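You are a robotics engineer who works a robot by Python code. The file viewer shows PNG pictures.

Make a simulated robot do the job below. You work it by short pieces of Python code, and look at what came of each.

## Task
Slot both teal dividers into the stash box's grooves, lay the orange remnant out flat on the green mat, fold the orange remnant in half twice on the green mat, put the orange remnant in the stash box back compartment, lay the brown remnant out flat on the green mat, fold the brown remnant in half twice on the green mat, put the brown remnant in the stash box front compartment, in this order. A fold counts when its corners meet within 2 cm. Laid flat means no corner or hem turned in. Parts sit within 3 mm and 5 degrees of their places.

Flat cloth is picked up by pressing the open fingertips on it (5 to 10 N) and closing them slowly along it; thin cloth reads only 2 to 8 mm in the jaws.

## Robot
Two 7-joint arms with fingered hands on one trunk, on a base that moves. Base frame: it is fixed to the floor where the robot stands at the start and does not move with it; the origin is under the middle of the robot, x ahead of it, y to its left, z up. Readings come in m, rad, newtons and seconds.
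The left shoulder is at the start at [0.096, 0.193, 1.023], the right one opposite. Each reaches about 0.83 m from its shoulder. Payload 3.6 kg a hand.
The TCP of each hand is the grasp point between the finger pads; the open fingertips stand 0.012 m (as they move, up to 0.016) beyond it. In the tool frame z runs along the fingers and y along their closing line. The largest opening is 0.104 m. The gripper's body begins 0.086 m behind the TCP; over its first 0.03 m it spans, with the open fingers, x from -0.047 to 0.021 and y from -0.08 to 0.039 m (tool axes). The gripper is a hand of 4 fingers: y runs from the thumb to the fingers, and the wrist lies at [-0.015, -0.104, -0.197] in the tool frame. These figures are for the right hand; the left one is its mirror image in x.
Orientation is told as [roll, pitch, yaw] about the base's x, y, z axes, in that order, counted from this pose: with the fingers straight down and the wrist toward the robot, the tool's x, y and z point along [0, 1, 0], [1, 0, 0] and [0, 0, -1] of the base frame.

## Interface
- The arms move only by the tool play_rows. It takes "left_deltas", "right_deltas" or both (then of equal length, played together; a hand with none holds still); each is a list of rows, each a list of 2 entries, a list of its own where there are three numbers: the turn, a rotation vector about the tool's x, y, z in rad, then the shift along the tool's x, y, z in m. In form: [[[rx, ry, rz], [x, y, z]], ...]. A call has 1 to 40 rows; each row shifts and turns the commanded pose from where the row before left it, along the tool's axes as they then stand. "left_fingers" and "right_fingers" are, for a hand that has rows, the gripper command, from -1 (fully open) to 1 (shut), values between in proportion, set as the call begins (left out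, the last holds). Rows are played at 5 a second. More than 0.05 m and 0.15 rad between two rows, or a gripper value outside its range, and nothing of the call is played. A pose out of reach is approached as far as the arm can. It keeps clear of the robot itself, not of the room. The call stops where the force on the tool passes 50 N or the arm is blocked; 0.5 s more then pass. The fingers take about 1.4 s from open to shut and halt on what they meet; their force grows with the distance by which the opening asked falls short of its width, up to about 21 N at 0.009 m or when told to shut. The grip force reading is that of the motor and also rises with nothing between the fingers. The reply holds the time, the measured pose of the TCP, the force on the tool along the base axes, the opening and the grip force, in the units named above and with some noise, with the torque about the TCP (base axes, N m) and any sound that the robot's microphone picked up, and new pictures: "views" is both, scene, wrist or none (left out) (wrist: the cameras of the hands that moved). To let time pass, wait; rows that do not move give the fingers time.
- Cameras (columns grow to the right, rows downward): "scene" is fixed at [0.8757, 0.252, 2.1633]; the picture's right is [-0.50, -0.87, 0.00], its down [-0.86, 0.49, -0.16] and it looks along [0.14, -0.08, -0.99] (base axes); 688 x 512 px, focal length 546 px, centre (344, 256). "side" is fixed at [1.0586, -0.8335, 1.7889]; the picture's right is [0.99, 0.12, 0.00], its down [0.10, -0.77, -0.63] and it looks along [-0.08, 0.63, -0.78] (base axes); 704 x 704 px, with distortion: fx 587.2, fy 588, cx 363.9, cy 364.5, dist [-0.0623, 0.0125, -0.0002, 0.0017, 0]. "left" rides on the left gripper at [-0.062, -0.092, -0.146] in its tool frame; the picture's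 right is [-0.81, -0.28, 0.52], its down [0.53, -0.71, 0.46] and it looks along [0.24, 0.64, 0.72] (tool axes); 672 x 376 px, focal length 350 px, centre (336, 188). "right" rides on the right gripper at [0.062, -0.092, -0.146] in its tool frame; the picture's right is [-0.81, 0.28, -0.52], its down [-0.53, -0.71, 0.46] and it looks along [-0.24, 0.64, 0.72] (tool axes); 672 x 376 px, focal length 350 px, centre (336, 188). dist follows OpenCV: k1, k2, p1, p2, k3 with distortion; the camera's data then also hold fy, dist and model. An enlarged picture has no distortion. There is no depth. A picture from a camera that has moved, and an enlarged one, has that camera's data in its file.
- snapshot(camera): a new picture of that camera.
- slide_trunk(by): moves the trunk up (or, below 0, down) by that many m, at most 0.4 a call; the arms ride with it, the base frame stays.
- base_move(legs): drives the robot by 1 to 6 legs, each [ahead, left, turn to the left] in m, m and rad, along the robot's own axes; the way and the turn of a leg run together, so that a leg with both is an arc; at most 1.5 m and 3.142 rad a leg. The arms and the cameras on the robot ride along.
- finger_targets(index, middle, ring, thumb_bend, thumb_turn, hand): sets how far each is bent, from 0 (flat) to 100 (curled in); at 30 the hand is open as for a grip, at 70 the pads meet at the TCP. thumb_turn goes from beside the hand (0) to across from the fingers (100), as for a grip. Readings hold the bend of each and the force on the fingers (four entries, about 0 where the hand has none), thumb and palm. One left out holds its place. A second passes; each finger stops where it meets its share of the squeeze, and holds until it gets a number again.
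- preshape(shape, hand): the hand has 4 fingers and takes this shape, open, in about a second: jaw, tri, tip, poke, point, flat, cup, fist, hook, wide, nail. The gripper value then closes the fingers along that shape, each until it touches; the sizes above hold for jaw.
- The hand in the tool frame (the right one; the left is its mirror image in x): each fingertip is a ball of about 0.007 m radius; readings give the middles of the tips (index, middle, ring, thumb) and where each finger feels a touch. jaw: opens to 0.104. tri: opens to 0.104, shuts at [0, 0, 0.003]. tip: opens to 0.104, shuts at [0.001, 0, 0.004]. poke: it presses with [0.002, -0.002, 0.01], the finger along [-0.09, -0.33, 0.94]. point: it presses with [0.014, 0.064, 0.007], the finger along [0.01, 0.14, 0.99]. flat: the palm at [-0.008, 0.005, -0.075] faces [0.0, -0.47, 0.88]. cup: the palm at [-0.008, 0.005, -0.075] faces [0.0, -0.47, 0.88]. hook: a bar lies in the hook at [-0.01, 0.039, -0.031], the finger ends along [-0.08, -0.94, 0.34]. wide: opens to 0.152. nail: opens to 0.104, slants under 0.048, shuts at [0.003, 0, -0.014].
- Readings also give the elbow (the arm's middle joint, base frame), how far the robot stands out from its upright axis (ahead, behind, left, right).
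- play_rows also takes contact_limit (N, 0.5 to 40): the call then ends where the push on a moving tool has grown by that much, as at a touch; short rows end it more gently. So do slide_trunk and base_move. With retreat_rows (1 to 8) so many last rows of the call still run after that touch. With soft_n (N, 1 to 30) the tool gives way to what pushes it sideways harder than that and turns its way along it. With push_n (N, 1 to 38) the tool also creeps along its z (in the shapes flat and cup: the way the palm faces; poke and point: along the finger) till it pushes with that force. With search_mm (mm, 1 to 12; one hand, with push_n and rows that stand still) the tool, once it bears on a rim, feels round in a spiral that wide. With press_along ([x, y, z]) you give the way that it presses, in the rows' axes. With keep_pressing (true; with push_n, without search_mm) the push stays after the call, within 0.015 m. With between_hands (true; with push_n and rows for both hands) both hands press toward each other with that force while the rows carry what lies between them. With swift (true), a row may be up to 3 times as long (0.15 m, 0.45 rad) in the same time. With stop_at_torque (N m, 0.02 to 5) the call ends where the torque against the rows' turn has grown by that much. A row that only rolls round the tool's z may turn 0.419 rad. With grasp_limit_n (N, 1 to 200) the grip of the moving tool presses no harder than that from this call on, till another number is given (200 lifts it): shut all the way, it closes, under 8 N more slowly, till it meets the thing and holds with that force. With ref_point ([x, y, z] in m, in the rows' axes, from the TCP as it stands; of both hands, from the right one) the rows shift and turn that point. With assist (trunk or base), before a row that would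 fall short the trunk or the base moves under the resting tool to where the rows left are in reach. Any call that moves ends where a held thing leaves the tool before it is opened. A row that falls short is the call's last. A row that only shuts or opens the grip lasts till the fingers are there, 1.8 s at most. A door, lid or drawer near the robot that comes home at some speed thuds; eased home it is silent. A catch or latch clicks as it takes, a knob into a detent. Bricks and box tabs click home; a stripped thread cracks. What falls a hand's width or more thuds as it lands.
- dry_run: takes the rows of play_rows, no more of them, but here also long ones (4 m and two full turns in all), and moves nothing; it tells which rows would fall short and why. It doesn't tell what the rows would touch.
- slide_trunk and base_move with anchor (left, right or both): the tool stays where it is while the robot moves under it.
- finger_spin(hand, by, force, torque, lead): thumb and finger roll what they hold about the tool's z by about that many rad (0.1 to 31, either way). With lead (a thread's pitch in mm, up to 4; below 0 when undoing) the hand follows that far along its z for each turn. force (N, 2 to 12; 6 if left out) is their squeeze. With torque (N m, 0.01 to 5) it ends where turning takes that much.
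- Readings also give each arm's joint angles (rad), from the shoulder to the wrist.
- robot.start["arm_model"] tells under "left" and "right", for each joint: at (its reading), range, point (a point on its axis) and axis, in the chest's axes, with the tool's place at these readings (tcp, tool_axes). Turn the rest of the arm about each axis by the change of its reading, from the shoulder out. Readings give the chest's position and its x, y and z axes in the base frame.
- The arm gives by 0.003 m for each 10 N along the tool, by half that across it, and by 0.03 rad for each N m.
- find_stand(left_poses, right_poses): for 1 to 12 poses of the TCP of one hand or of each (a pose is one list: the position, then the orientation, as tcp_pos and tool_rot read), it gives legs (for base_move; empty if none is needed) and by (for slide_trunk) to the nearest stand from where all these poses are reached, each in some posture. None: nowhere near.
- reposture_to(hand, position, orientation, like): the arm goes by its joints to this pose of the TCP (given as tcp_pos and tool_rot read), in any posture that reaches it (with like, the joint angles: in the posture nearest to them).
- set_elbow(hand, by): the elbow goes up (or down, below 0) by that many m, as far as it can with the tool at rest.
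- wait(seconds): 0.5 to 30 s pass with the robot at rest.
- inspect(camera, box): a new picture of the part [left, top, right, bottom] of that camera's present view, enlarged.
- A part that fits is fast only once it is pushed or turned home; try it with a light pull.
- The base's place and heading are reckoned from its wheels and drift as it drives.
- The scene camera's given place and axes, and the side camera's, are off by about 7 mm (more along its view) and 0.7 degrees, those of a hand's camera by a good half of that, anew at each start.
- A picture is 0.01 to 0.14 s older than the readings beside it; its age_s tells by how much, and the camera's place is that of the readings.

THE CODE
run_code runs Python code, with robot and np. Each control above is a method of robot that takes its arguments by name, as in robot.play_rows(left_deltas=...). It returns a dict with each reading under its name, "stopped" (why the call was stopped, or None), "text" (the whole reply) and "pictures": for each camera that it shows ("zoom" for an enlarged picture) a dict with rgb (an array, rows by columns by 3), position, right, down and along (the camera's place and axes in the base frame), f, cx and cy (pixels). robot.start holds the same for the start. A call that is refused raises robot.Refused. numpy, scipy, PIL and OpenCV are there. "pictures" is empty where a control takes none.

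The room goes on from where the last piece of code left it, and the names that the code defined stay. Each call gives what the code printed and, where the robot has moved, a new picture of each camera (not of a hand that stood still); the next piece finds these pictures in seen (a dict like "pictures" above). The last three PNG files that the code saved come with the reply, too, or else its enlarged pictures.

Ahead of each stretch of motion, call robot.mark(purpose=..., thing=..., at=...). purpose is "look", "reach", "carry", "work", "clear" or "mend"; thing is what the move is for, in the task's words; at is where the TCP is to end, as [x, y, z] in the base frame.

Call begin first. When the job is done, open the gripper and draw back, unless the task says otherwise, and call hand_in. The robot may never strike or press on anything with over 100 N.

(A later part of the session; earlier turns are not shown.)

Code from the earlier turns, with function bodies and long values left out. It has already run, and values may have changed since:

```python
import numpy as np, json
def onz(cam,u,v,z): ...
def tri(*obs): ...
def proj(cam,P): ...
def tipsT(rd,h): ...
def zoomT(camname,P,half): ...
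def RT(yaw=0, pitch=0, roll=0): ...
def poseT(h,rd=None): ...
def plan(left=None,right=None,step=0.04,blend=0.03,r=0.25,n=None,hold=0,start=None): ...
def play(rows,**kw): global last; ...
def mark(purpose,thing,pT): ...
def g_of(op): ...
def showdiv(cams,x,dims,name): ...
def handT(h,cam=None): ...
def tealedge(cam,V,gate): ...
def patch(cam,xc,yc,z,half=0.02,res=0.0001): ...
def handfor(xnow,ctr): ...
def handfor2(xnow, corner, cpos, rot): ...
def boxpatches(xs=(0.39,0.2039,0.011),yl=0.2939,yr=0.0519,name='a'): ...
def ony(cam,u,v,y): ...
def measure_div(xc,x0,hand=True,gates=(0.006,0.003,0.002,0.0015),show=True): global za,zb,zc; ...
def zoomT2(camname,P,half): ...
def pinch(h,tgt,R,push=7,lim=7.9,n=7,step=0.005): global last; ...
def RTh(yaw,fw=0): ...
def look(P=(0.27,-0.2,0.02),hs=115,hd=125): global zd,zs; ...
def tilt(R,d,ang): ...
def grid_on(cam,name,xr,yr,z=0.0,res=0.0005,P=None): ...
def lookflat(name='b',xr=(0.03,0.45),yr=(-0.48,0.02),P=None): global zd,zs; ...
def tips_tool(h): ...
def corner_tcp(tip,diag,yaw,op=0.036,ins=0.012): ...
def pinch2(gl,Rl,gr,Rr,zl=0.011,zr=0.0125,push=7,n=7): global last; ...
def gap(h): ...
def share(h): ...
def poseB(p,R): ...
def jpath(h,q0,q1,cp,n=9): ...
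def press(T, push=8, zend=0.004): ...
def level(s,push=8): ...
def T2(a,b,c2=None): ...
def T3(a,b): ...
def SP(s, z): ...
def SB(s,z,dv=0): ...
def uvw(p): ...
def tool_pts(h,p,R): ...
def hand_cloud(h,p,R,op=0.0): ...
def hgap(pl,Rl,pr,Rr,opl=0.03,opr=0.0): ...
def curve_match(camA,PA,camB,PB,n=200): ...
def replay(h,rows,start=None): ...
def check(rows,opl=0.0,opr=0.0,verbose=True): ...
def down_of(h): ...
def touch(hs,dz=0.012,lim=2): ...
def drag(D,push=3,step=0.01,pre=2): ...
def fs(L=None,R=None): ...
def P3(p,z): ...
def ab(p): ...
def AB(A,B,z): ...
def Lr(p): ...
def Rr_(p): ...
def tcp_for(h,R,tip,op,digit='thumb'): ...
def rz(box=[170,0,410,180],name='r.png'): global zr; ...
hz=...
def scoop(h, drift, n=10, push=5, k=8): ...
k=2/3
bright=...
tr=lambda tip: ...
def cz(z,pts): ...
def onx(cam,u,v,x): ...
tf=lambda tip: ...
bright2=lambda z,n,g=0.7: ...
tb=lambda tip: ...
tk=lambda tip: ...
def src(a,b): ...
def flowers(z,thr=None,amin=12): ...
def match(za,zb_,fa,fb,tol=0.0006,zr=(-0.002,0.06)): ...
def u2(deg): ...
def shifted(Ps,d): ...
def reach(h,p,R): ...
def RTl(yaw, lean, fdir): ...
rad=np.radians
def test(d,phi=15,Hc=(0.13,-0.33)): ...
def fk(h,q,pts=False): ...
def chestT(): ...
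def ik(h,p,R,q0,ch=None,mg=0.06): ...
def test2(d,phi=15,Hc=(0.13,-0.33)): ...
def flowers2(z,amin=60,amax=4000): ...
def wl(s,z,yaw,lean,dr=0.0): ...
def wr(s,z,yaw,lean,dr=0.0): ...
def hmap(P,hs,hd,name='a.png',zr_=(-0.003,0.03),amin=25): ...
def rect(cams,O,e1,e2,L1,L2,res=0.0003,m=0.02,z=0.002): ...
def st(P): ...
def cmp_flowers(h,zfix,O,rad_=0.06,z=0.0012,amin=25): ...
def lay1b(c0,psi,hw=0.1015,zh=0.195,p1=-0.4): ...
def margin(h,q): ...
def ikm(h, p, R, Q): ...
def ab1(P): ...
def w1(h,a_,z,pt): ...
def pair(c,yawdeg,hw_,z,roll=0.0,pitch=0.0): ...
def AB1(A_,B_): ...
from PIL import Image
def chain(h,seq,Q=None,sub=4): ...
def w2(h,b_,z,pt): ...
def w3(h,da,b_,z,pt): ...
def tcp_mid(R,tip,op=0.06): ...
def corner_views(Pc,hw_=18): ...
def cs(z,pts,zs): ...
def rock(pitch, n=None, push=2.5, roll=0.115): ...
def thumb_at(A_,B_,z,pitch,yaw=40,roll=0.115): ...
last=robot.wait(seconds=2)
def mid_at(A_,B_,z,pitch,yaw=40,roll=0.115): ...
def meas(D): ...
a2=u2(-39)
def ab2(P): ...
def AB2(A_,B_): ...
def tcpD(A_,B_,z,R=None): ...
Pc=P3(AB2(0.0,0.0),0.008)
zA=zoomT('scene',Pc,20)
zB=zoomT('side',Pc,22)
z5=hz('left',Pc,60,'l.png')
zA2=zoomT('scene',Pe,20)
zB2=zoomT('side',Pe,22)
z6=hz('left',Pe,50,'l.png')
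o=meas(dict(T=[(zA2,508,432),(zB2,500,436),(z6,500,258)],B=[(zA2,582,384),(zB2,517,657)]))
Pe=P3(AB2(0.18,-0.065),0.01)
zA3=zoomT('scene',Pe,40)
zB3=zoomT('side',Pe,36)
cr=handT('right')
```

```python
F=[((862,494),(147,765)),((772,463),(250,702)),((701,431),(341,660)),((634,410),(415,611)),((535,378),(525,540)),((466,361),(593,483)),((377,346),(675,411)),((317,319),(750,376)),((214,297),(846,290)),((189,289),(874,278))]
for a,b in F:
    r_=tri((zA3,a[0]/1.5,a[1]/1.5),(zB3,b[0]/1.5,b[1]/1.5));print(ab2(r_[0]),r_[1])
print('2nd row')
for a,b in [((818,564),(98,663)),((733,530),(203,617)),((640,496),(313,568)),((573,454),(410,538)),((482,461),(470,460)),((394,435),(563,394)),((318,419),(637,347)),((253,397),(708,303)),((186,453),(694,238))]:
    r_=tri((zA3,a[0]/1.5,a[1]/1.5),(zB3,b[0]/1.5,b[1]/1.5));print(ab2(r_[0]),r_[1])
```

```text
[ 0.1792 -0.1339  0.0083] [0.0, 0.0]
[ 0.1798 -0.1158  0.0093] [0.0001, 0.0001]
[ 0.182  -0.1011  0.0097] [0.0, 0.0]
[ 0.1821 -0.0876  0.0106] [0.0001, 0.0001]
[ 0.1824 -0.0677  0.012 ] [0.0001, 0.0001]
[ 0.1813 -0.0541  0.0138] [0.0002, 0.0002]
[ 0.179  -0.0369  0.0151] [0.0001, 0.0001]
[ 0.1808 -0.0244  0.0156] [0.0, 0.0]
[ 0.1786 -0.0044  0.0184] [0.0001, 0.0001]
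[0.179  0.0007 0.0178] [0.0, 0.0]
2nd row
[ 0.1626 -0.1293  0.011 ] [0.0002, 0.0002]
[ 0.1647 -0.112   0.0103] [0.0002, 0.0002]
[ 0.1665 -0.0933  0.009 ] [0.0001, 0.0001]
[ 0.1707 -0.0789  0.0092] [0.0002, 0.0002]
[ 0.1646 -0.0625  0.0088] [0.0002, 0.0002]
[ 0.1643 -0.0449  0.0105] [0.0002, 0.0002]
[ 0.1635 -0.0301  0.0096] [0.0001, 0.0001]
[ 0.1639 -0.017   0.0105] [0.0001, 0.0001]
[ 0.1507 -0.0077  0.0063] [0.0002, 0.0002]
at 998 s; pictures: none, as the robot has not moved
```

```python
print(tips_tool('left'))
cC,cA=chestT()
Y0=rad*-39 if not callable(rad) else rad(-39)
print(Y0)
Rs=RT(Y0,-0.04)
YB=-np.pi/2+0.025
seq=[(P3(AB2(0.166,-0.065),0.013),Rs),(P3(AB2(0.14,-0.065),0.045),Rs),(P3(AB2(0.10,-0.065),0.19),RT(Y0,0)),((0.18,-0.05,0.235),RT(-1.1,0)),((0.10,0.10,0.24),RT(YB,0)),((0.092,0.235,0.24),RT(YB,0)),((0.092,0.25,0.165),RT(YB,-0.06)),((0.092,0.2,0.147),RT(YB,-0.12)),((0.092,0.131,0.085),RT(YB,-0.15)),((0.092,0.102,0.032),RT(YB,-0.1))]
for s,c in zip(seq,chain('left',seq)): print(np.round(s[0],3),c)
```

```text
[[-0.0058  0.0234  0.0039]
 [ 0.0102  0.0237  0.0041]
 [ 0.028   0.0233  0.0006]
 [ 0.0003 -0.025   0.0032]]
-0.6806784082777885
[ 0.27  -0.27   0.013] (array([ 2.1 ,  0.35, -1.82,  1.6 ,  1.11, -0.84,  0.79]), np.float64(0.0), np.float64(0.54), 4)
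[ 0.25  -0.254  0.045] (array([ 2.16,  0.43, -1.8 ,  1.75,  1.13, -0.9 ,  0.83]), np.float64(0.0), np.float64(0.75), 3)
[ 0.219 -0.229  0.19 ] (array([ 2.42,  0.58, -1.65,  1.93,  1.4 , -1.07,  0.77]), np.float64(0.0), np.float64(0.55), 1)
[ 0.18  -0.05   0.235] (array([ 2.38,  1.11, -1.46,  1.94,  1.96, -1.22, -0.23]), np.float64(0.0), np.float64(0.51), 4)
[0.1  0.1  0.24] (array([ 2.35,  1.43, -1.39,  1.8 ,  2.29, -1.65, -1.01]), np.float64(0.0), np.float64(0.36), 6)
[0.092 0.235 0.24 ] (array([ 2.64,  1.47, -1.7 ,  1.38,  2.24, -1.93, -1.39]), np.float64(0.0), np.float64(0.08), 6)
[0.092 0.25  0.165] (array([ 2.62,  1.54, -1.88,  1.45,  2.16, -1.77, -1.52]), np.float64(0.0), np.float64(0.12), 6)
[0.092 0.2   0.147] (array([ 2.6 ,  1.56, -1.89,  1.69,  2.12, -1.64, -1.36]), np.float64(0.0), np.float64(0.27), 6)
[0.092 0.131 0.085] (array([ 2.43,  1.54, -1.91,  1.93,  2.03, -1.35, -1.22]), np.float64(0.0), np.float64(0.41), 1)
[0.092 0.102 0.032] (array([ 2.33,  1.49, -2.  ,  1.95,  2.03, -1.14, -1.26]), np.float64(0.0), np.float64(0.56), 4)
at 998 s; pictures: none, as the robot has not moved
```

```python
Rf=RT(Y0,-0.2)
tf=lambda A,B,z: tcp_for('left',Rf,P3(AB2(A,B),z),0.05,'fingers')
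W=[(tf(0.15,0.0,0.07),Rf),(tf(0.166,-0.014,0.028),Rf)]
rows=plan(left=W,step=0.035,blend=0.02)
mark('work','brown remnant',tf(0.176,-0.014,0.012))
if check(rows,0.05,0.02):
    play(rows,left_fingers=g_of(0.05));print(last['stopped']);print(np.array([ab2(p) for p in tipsT(last,'left')]))
    zl=hz('left',P3(AB2(0.17,-0.02),0.015),90);bright(zl,'l.png',0.6)
    zB3=zoomT('side',P3(AB2(0.17,-0.03),0.02),36);bright2(zB3,'b.png',0.6)
```

```text
rows 9 min gap 0.246 at 8 dist [0.348 0.522] | every row is in reach
left T [ 0.2763 -0.2125  0.0361] rpy [-0.004  0.202 -0.678] F [ 0.2 -0.4 -0.6] M [-0.03, -0.03, 0.01] open 0.0486 grip 0.0 ff [0.0, 0.0, 0.1, 0.0, 0.1, 0.0] elbow [0.09 0.07 0.33] q [ 2.24  0.39 -1.93  1.54  1.47 -0.87  0.54]
  > left joints allow a turn about the tool's z of: [1.396, -2.269]
  > stops so far: 1, the hardest at 63 N
None
[[ 0.1638 -0.0222  0.0263]
 [ 0.1646 -0.0047  0.0253]
 [ 0.1668  0.0111  0.0285]
 [ 0.1016 -0.0167  0.0393]]
at 1000 s; pictures: scene, left, side, l.png, b.png
```

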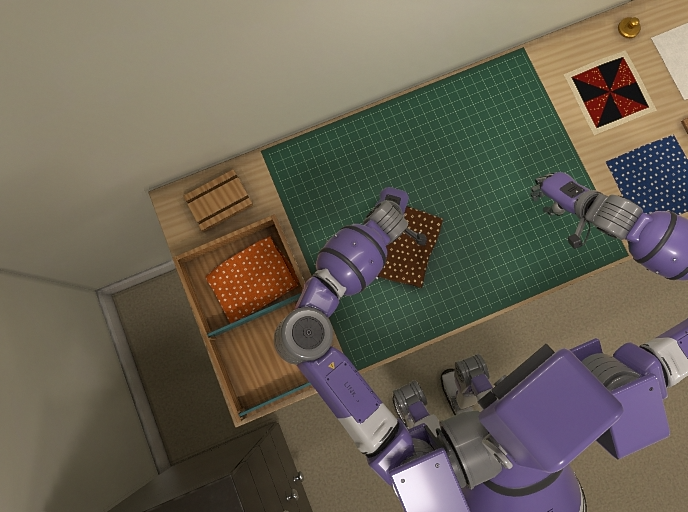

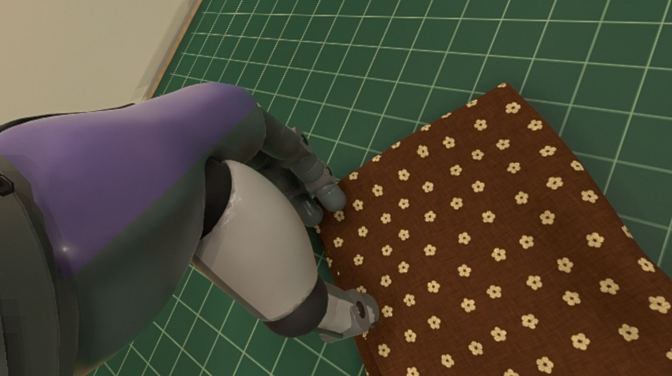

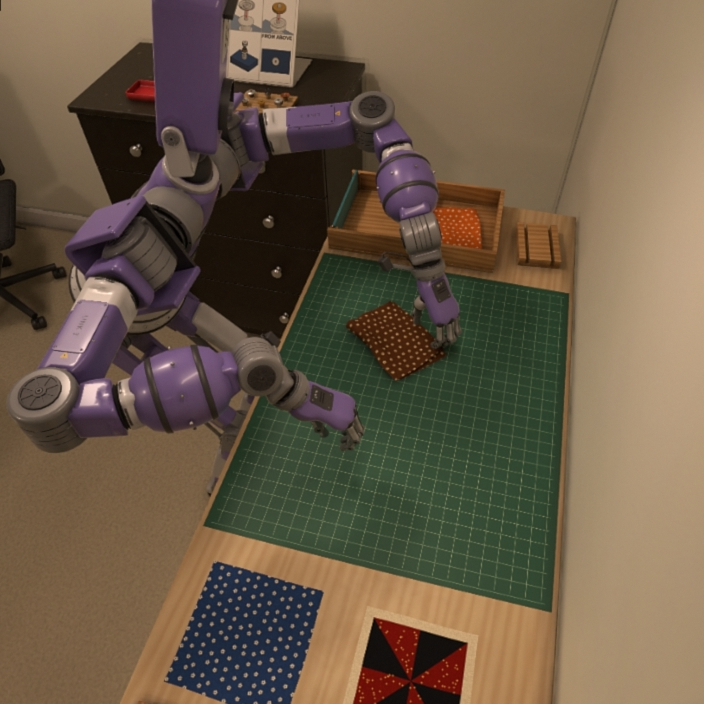

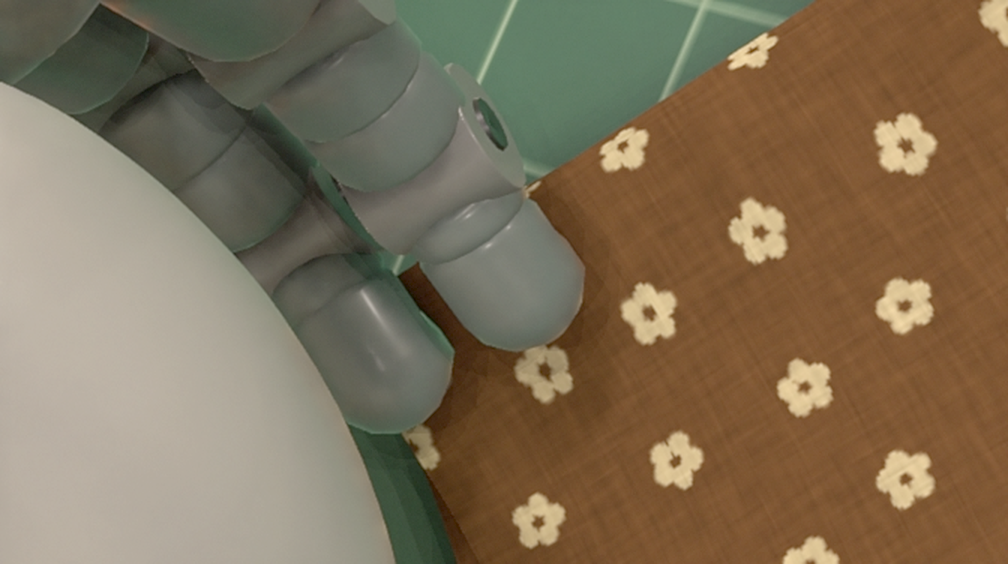

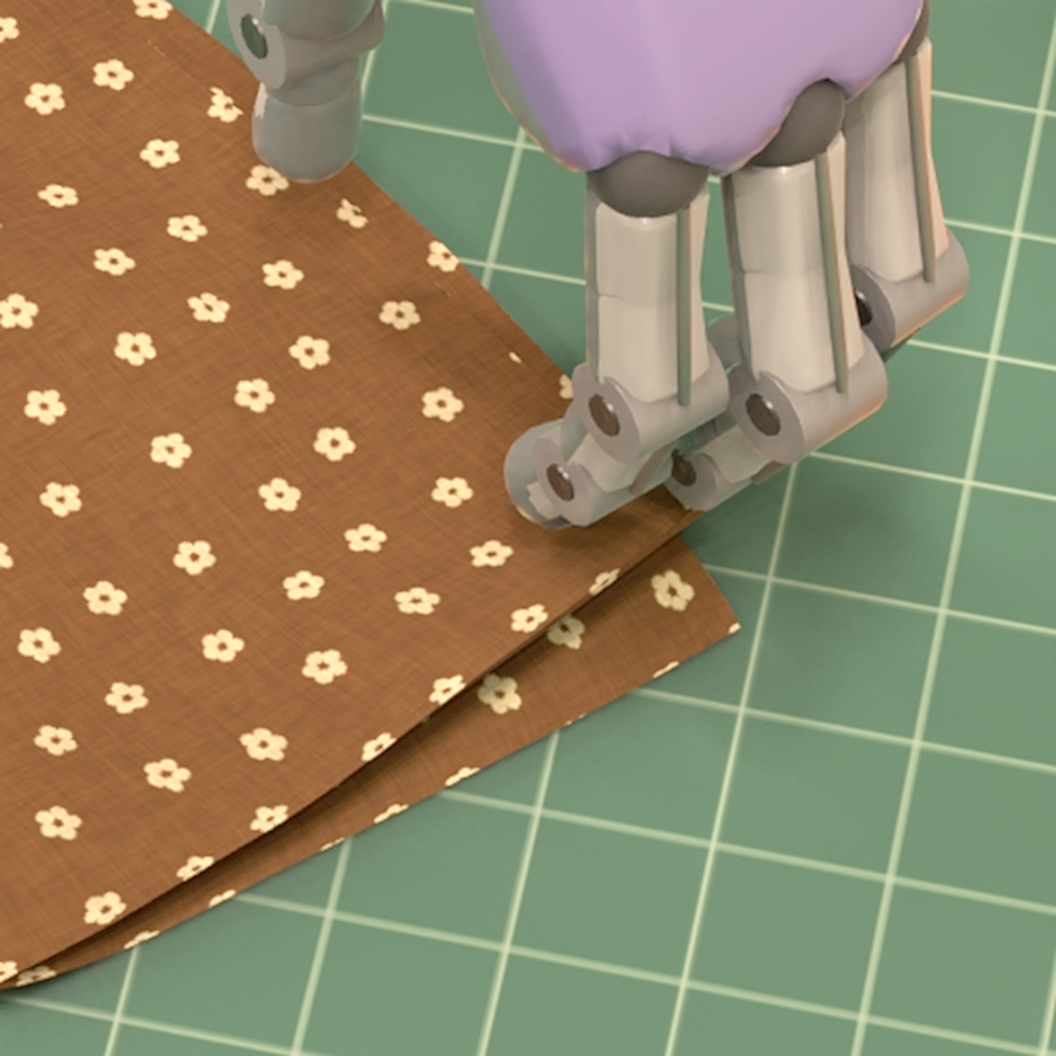

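```python
play(plan(left=[(tf(0.176,-0.017,0.016),Rf),(tf(0.179,-0.017,0.007),Rf)],step=0.006,r=0,blend=0.004),contact_limit=3)
print(last['stopped']);print(np.array([ab2(p) for p in tipsT(last,'left')]))
zB3=zoomT('side',P3(AB2(0.17,-0.03),0.02),36);bright2(zB3,'b.png',0.6)
```

```text
STOPPED: stopped in row 5 (left hand): the force on the tool changed by as much as was asked; the commanded pose now lies on the row's line, as far along as the tool got
left T [ 0.2863 -0.2244  0.0204] rpy [ 0.004  0.202 -0.678] F [-0.2  0.6  1.8] M [-0.03, 0.01, -0.04] open 0.0499 grip 0.1 ff [0.0, 0.0, 0.0, 0.0, 0.0, 0.0] elbow [0.09 0.06 0.32] q [ 2.2   0.34 -1.93  1.47  1.46 -0.86  0.53]
  > left joints allow a turn about the tool's z of: [1.222, -2.094]
  > stops so far: 1, the hardest at 63 N
  > stopped in row 5 (left hand): the force on the tool changed by as much as was asked; the commanded pose now lies on the row's line, as far along as the tool got
stopped in row 5 (left hand): the force on the tool changed by as much as was asked; the commanded pose now lies on the row's line, as far along as the tool got
[[ 0.1791 -0.0251  0.0105]
 [ 0.1799 -0.0076  0.0097]
 [ 0.1821  0.0081  0.013 ]
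 [ 0.1169 -0.0197  0.0236]]
at 1002 s; pictures: scene, left, side, b.png
```

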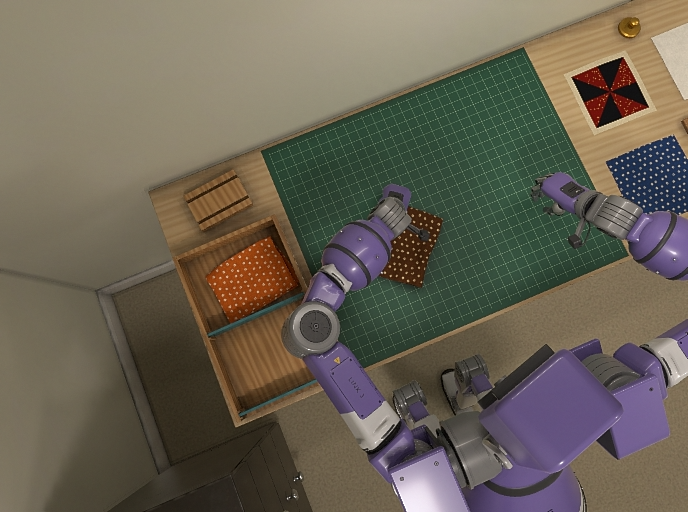

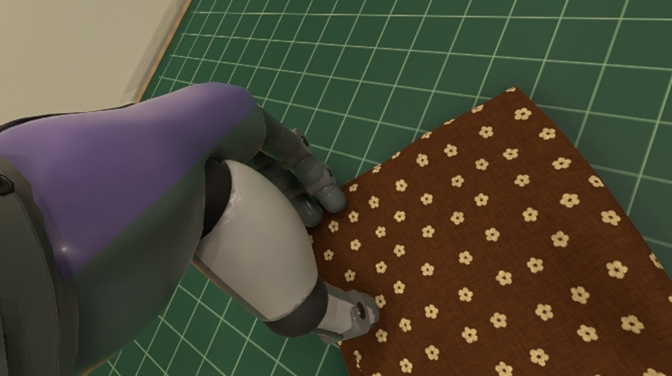

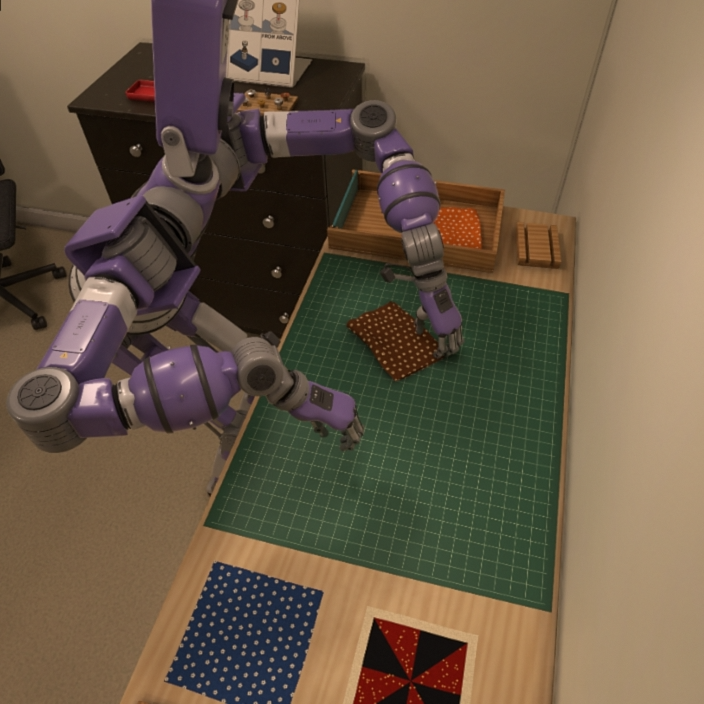

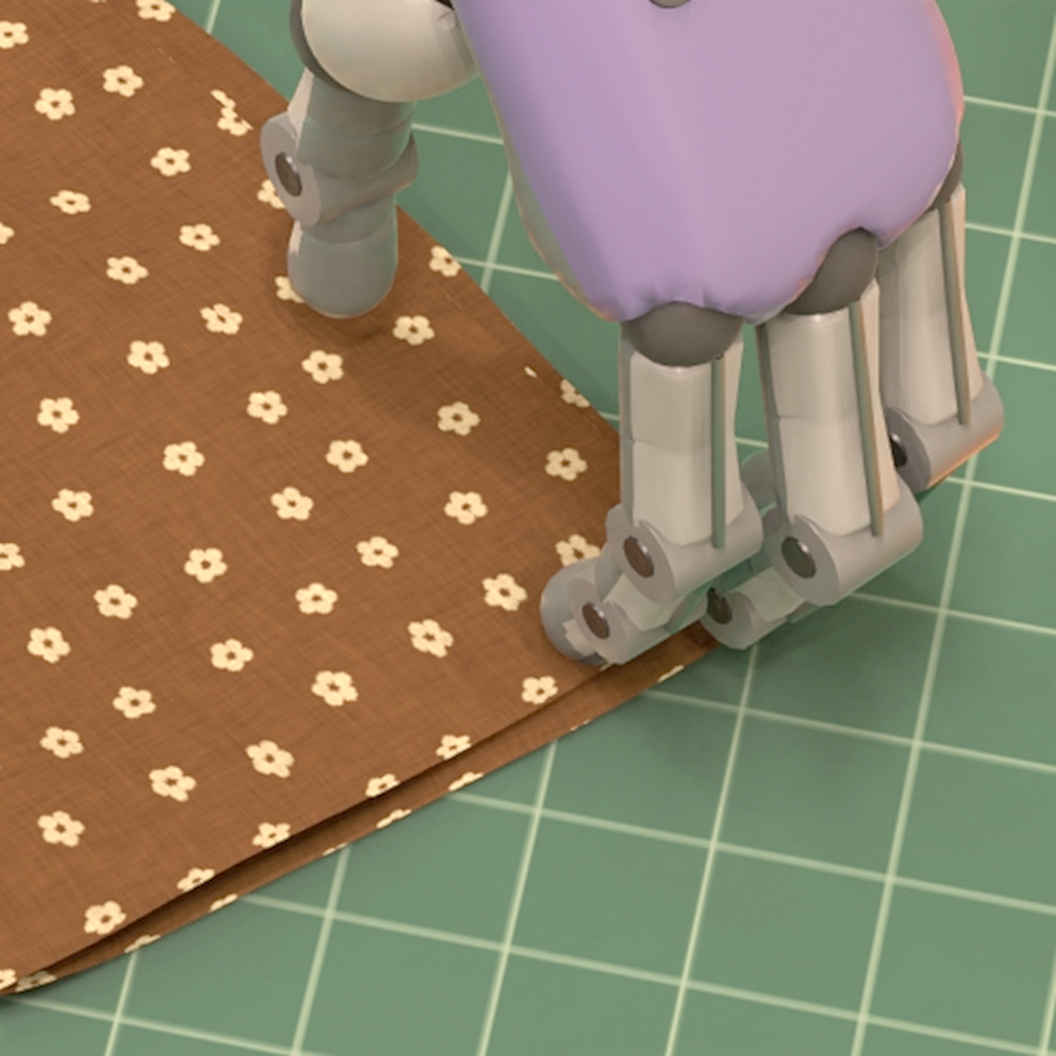

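```python
Rs=RT(Y0,-0.04)
p0,R0_=poseT('left')
mark('reach','brown remnant',P3(AB2(0.168,-0.066),0.06))
rows=plan(left=[(p0+np.r_[a2*0.002,0.025],R0_),(P3(AB2(0.168,-0.066),0.062),Rs)],step=0.02,blend=0.012,hold=5)
if check(rows,0.05,0.02):
    play(rows);print(last['stopped'])
    Pe=P3(AB2(0.186,0.0),0.01)
    zA2=zoomT('scene',Pc,20);bright2(zA2,'a.png',0.6)
    zB2=zoomT('side',P3(AB2(0.09,-0.04),0.01),62);bright2(zB2,'b.png',0.6)
```

```text
rows 10 min gap 0.196 at 4 dist [0.287 0.341] | every row is in reach
left T [ 0.2686 -0.2718  0.0614] rpy [ 0.     0.035 -0.683] F [-0.4  0.2  0.3] M [0.0, 0.0, 0.0] open 0.0502 grip 0.0 ff [0.1, 0.0, 0.0, 0.1, 0.0, 0.1] elbow [0.09 0.06 0.34] q [ 2.29  0.35 -1.9   1.66  1.26 -0.81  0.82]
  > left joints allow a turn about the tool's z of: [1.571, -2.269]
  > stops so far: 1, the hardest at 63 N
None
at 1004 s; pictures: scene, left, side, a.png, b.png
```

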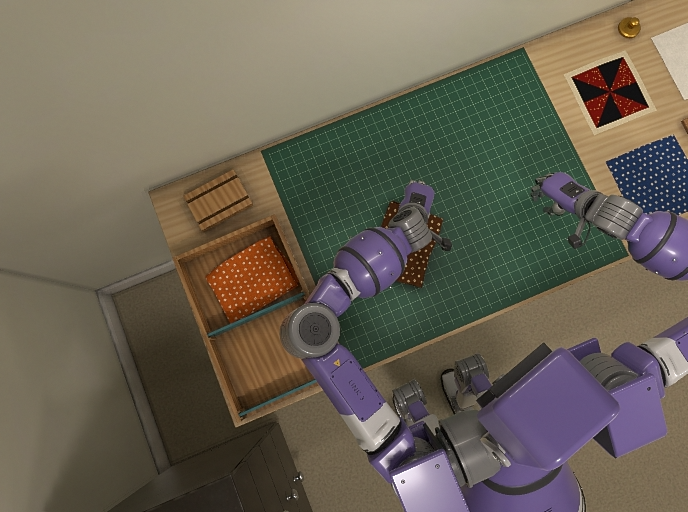

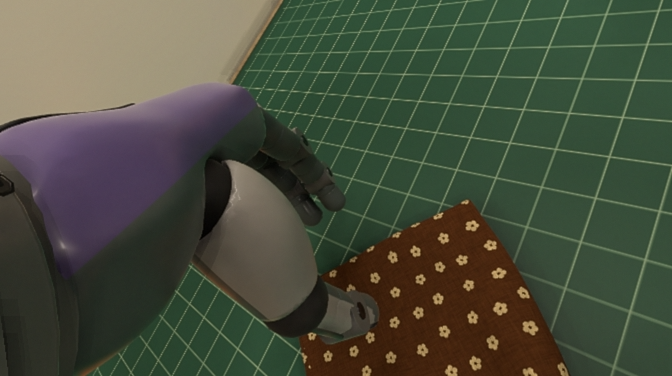

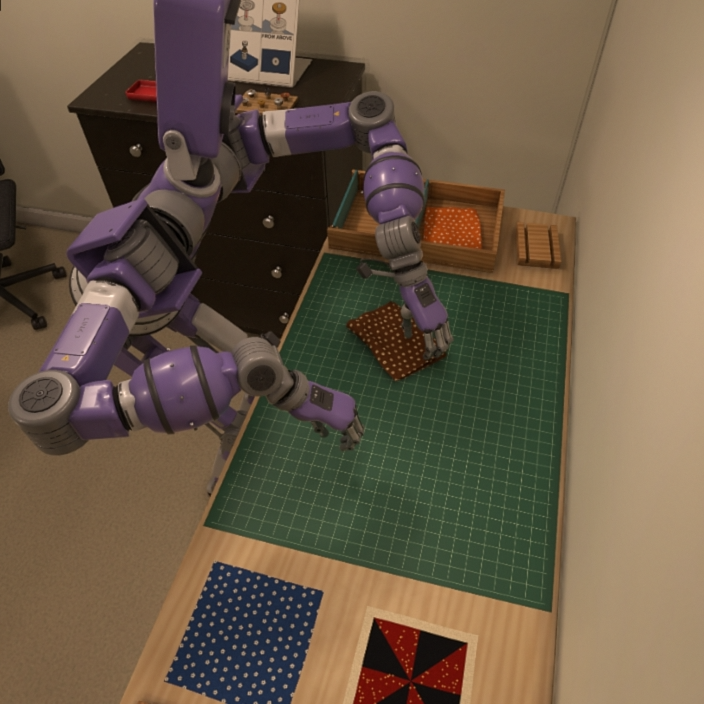

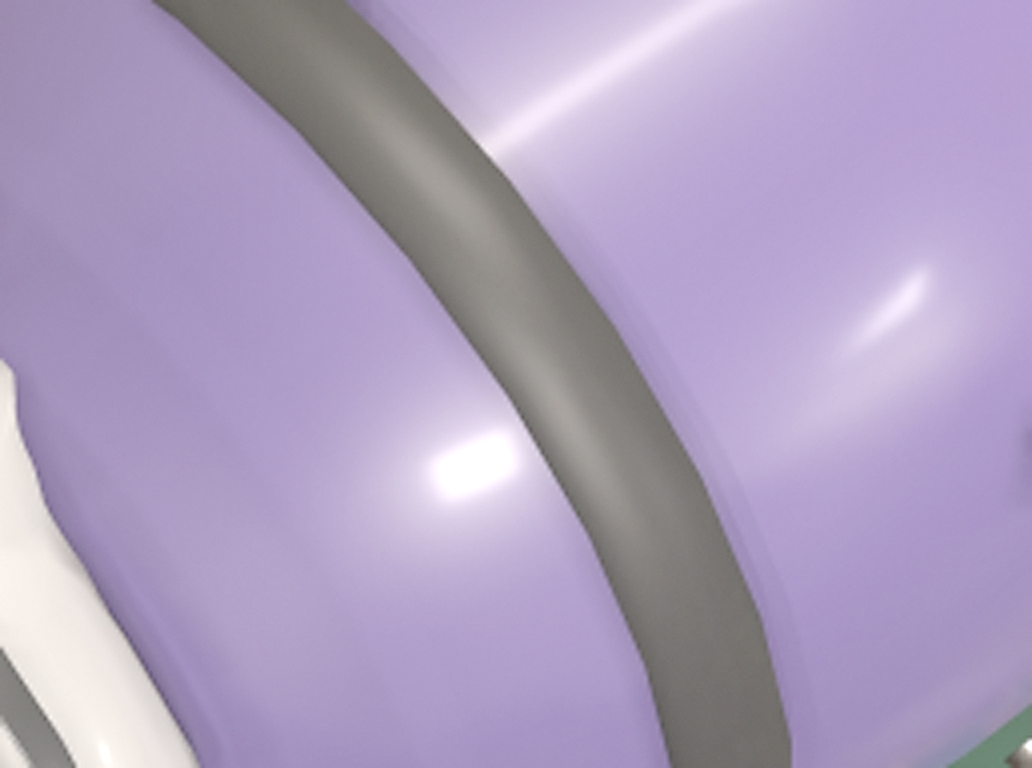

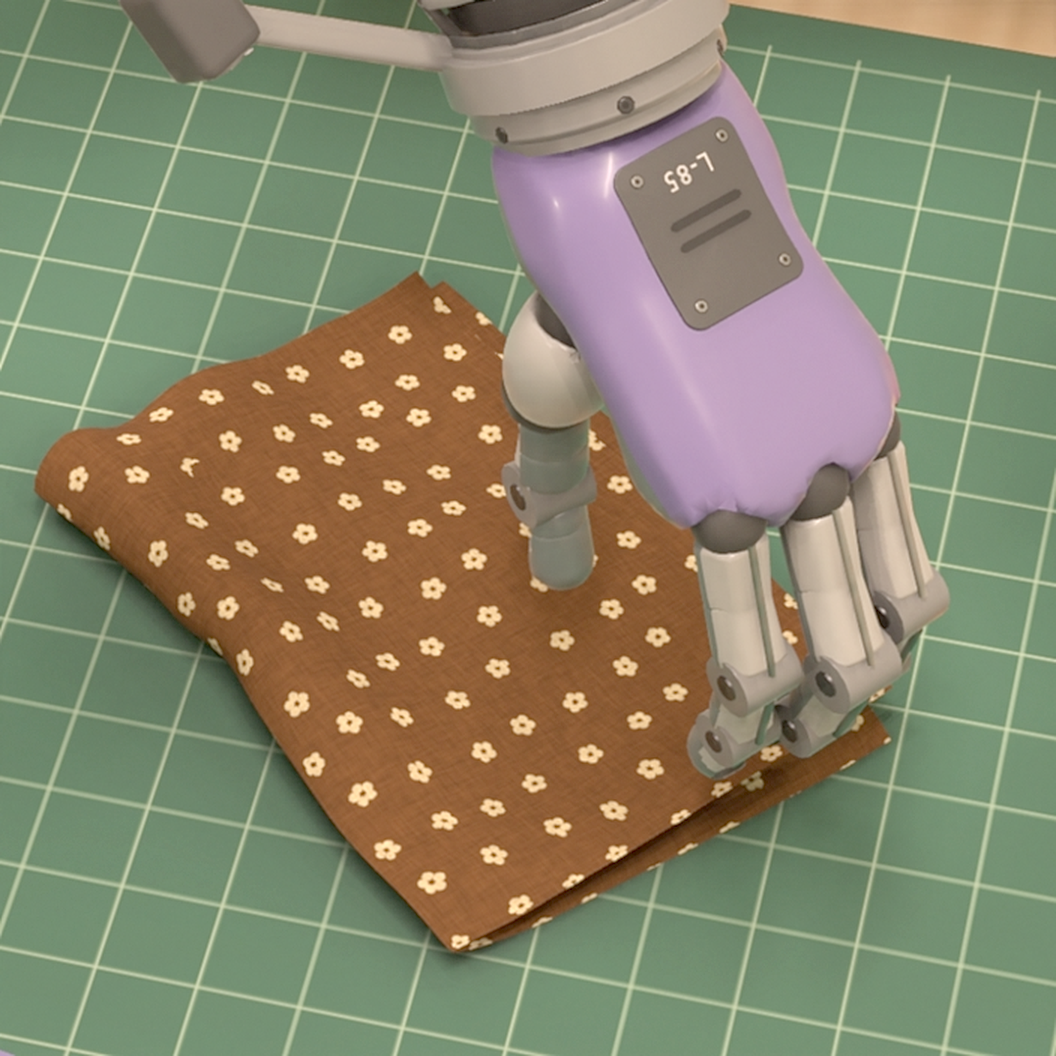

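```python
zA2=zoomT('scene',Pe,20);bright2(zA2,'a.png',0.6)
zB2=zoomT('side',Pe,22);bright2(zB2,'b.png',0.6)
zB=zoomT('side',Pc,22);bright2(zB,'c.png',0.6)
```

```text
at 1004 s; pictures: a.png, b.png, c.png
```

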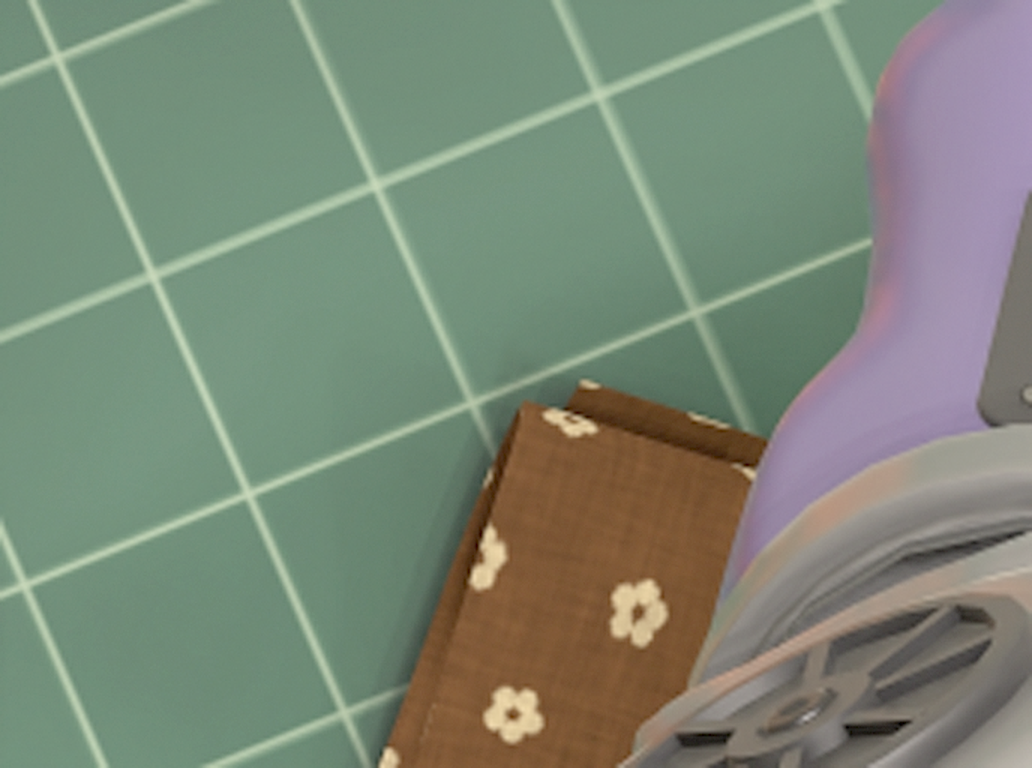

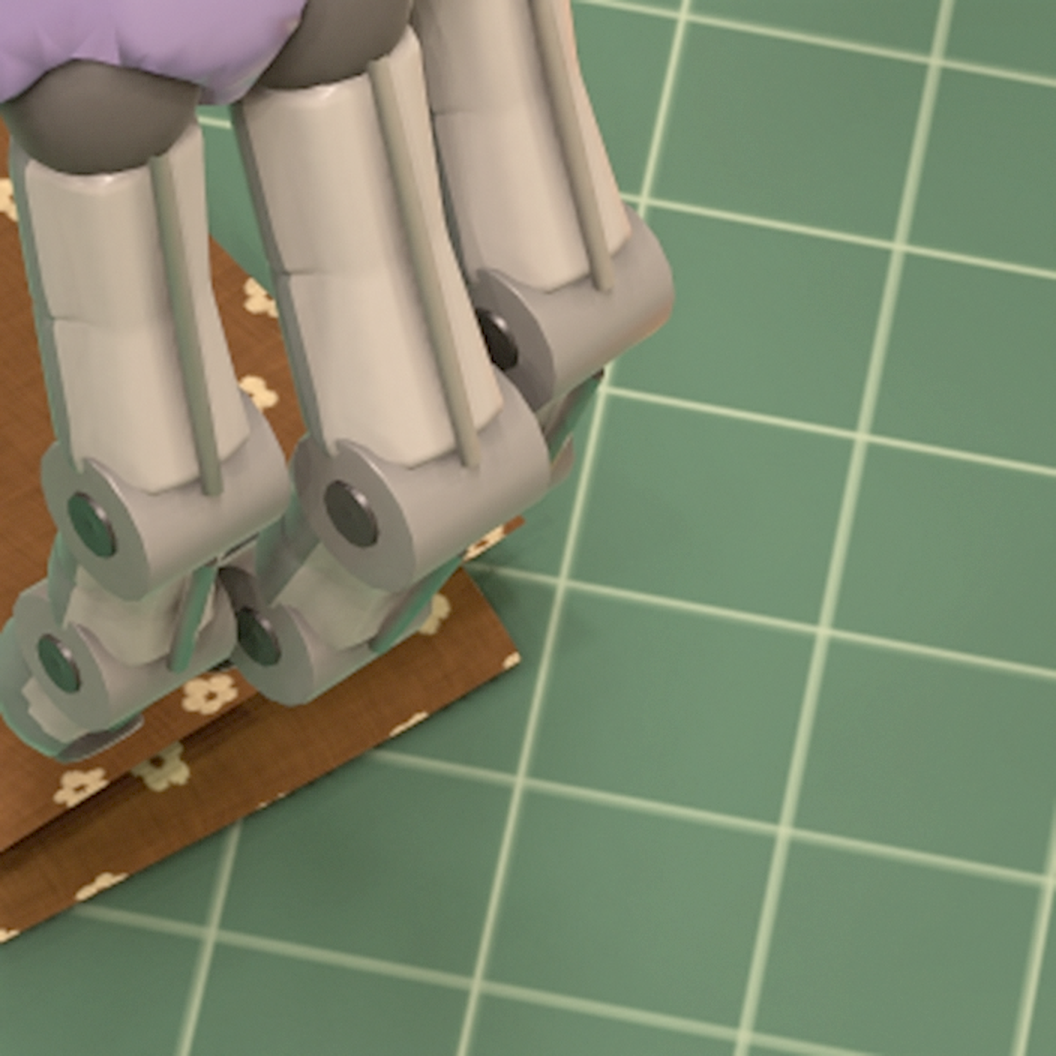

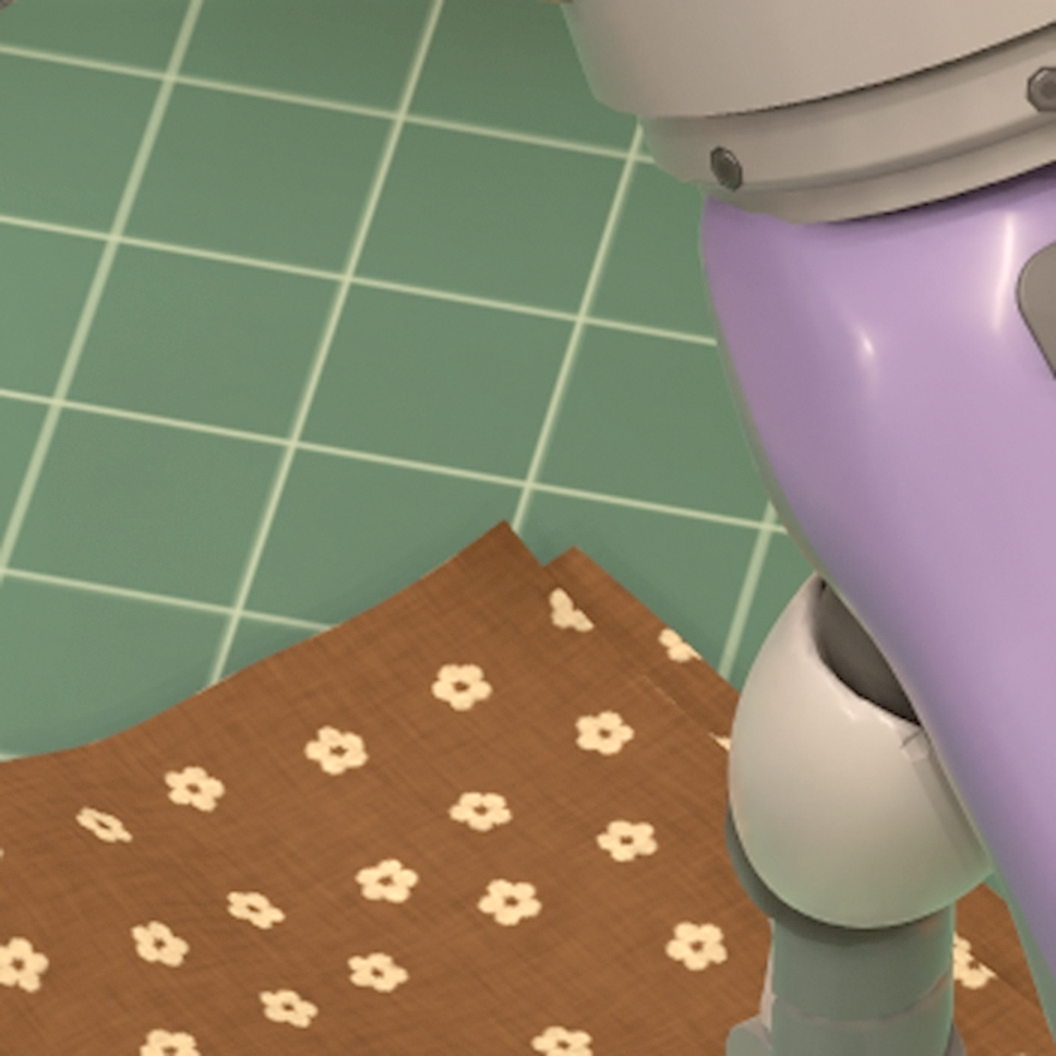

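```python
o=meas(dict(T=[(zA2,523,402),(zB2,524,520)],B=[(zA2,583,381),(zB2,520,660)]))
G=AB2(0.1675,-0.068)
mark('reach','brown remnant',P3(G,0.013))
play(plan(left=[(P3(G,0.03),Rs)],step=0.02))
if not last['stopped']:
    s=press({'left':(G,Rs)},push=5)
    print(np.array([ab2(p) for p in tipsT(last,'left')]))
    zl=hz('left',P3(AB2(0.17,-0.068),0.01),110);bright(zl,'l.png',0.6)
    zB3=zoomT('side',P3(AB2(0.16,-0.06),0.02),40);bright2(zB3,'b.png',0.6)
```

```text
T [0.1932 0.0802 0.0115] [0.0001, 0.0001]
B [0.201  0.0762 0.001 ] [0.0, 0.0]
{'B-T': 0.0137}
left T [ 0.2696 -0.2742  0.0305] rpy [ 0.     0.035 -0.683] F [0.1 0.8 0.3] M [-0.02, 0.01, -0.02] open 0.0502 grip 0.1 ff [0.0, 0.0, 0.0, 0.0, 0.0, 0.0] elbow [0.1  0.05 0.32] q [ 2.23  0.32 -1.92  1.63  1.19 -0.78  0.84]
  > left joints allow a turn about the tool's z of: [1.571, -2.094]
  > stops so far: 1, the hardest at 63 N
STOPPED: stopped in row 6 (left hand): the force on the tool changed by as much as was asked; the commanded pose now lies on the row's line, as far along as the tool got
left T [ 0.2694 -0.2737  0.0128] rpy [-0.004  0.044 -0.684] F [-0.1 -0.2  0.6] M [0.01, 0.0, 0.0] open 0.0502 grip 0.1 ff [0.3, 0.1, 0.0, 0.0, 0.0, 0.1] elbow [0.09 0.05 0.31] q [ 2.19  0.32 -1.92  1.61  1.16 -0.77  0.84]
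  > left joints allow a turn about the tool's z of: [1.571, -2.094]
  > stops so far: 1, the hardest at 63 N
  > stopped in row 6 (left hand): the force on the tool changed by as much as was asked; the commanded pose now lies on the row's line, as far along as the tool got
left T [ 0.2698 -0.2736  0.0124] rpy [-0.004  0.041 -0.686] F [-0.2 -1.1  5. ] M [-0.11, -0.01, -0.01] open 0.0504 grip 0.1 ff [3.5, 0.2, 0.0, 0.0, 0.0, 0.0] elbow [0.1  0.05 0.31] q [ 2.19  0.32 -1.92  1.61  1.16 -0.77  0.84]
  > left_touch: [[-0.0097, 0.0337, 0.0118], -, -, -]
  > left joints allow a turn about the tool's z of: [1.571, -2.094]
  > stops so far: 1, the hardest at 63 N
{'left': (0.0173, 5.0)}
[[ 0.1983 -0.074   0.0075]
 [ 0.1994 -0.0565  0.0067]
 [ 0.2012 -0.0408  0.0102]
 [ 0.1349 -0.068   0.0104]]
at 1008 s; pictures: scene, left, side, l.png, b.png
```

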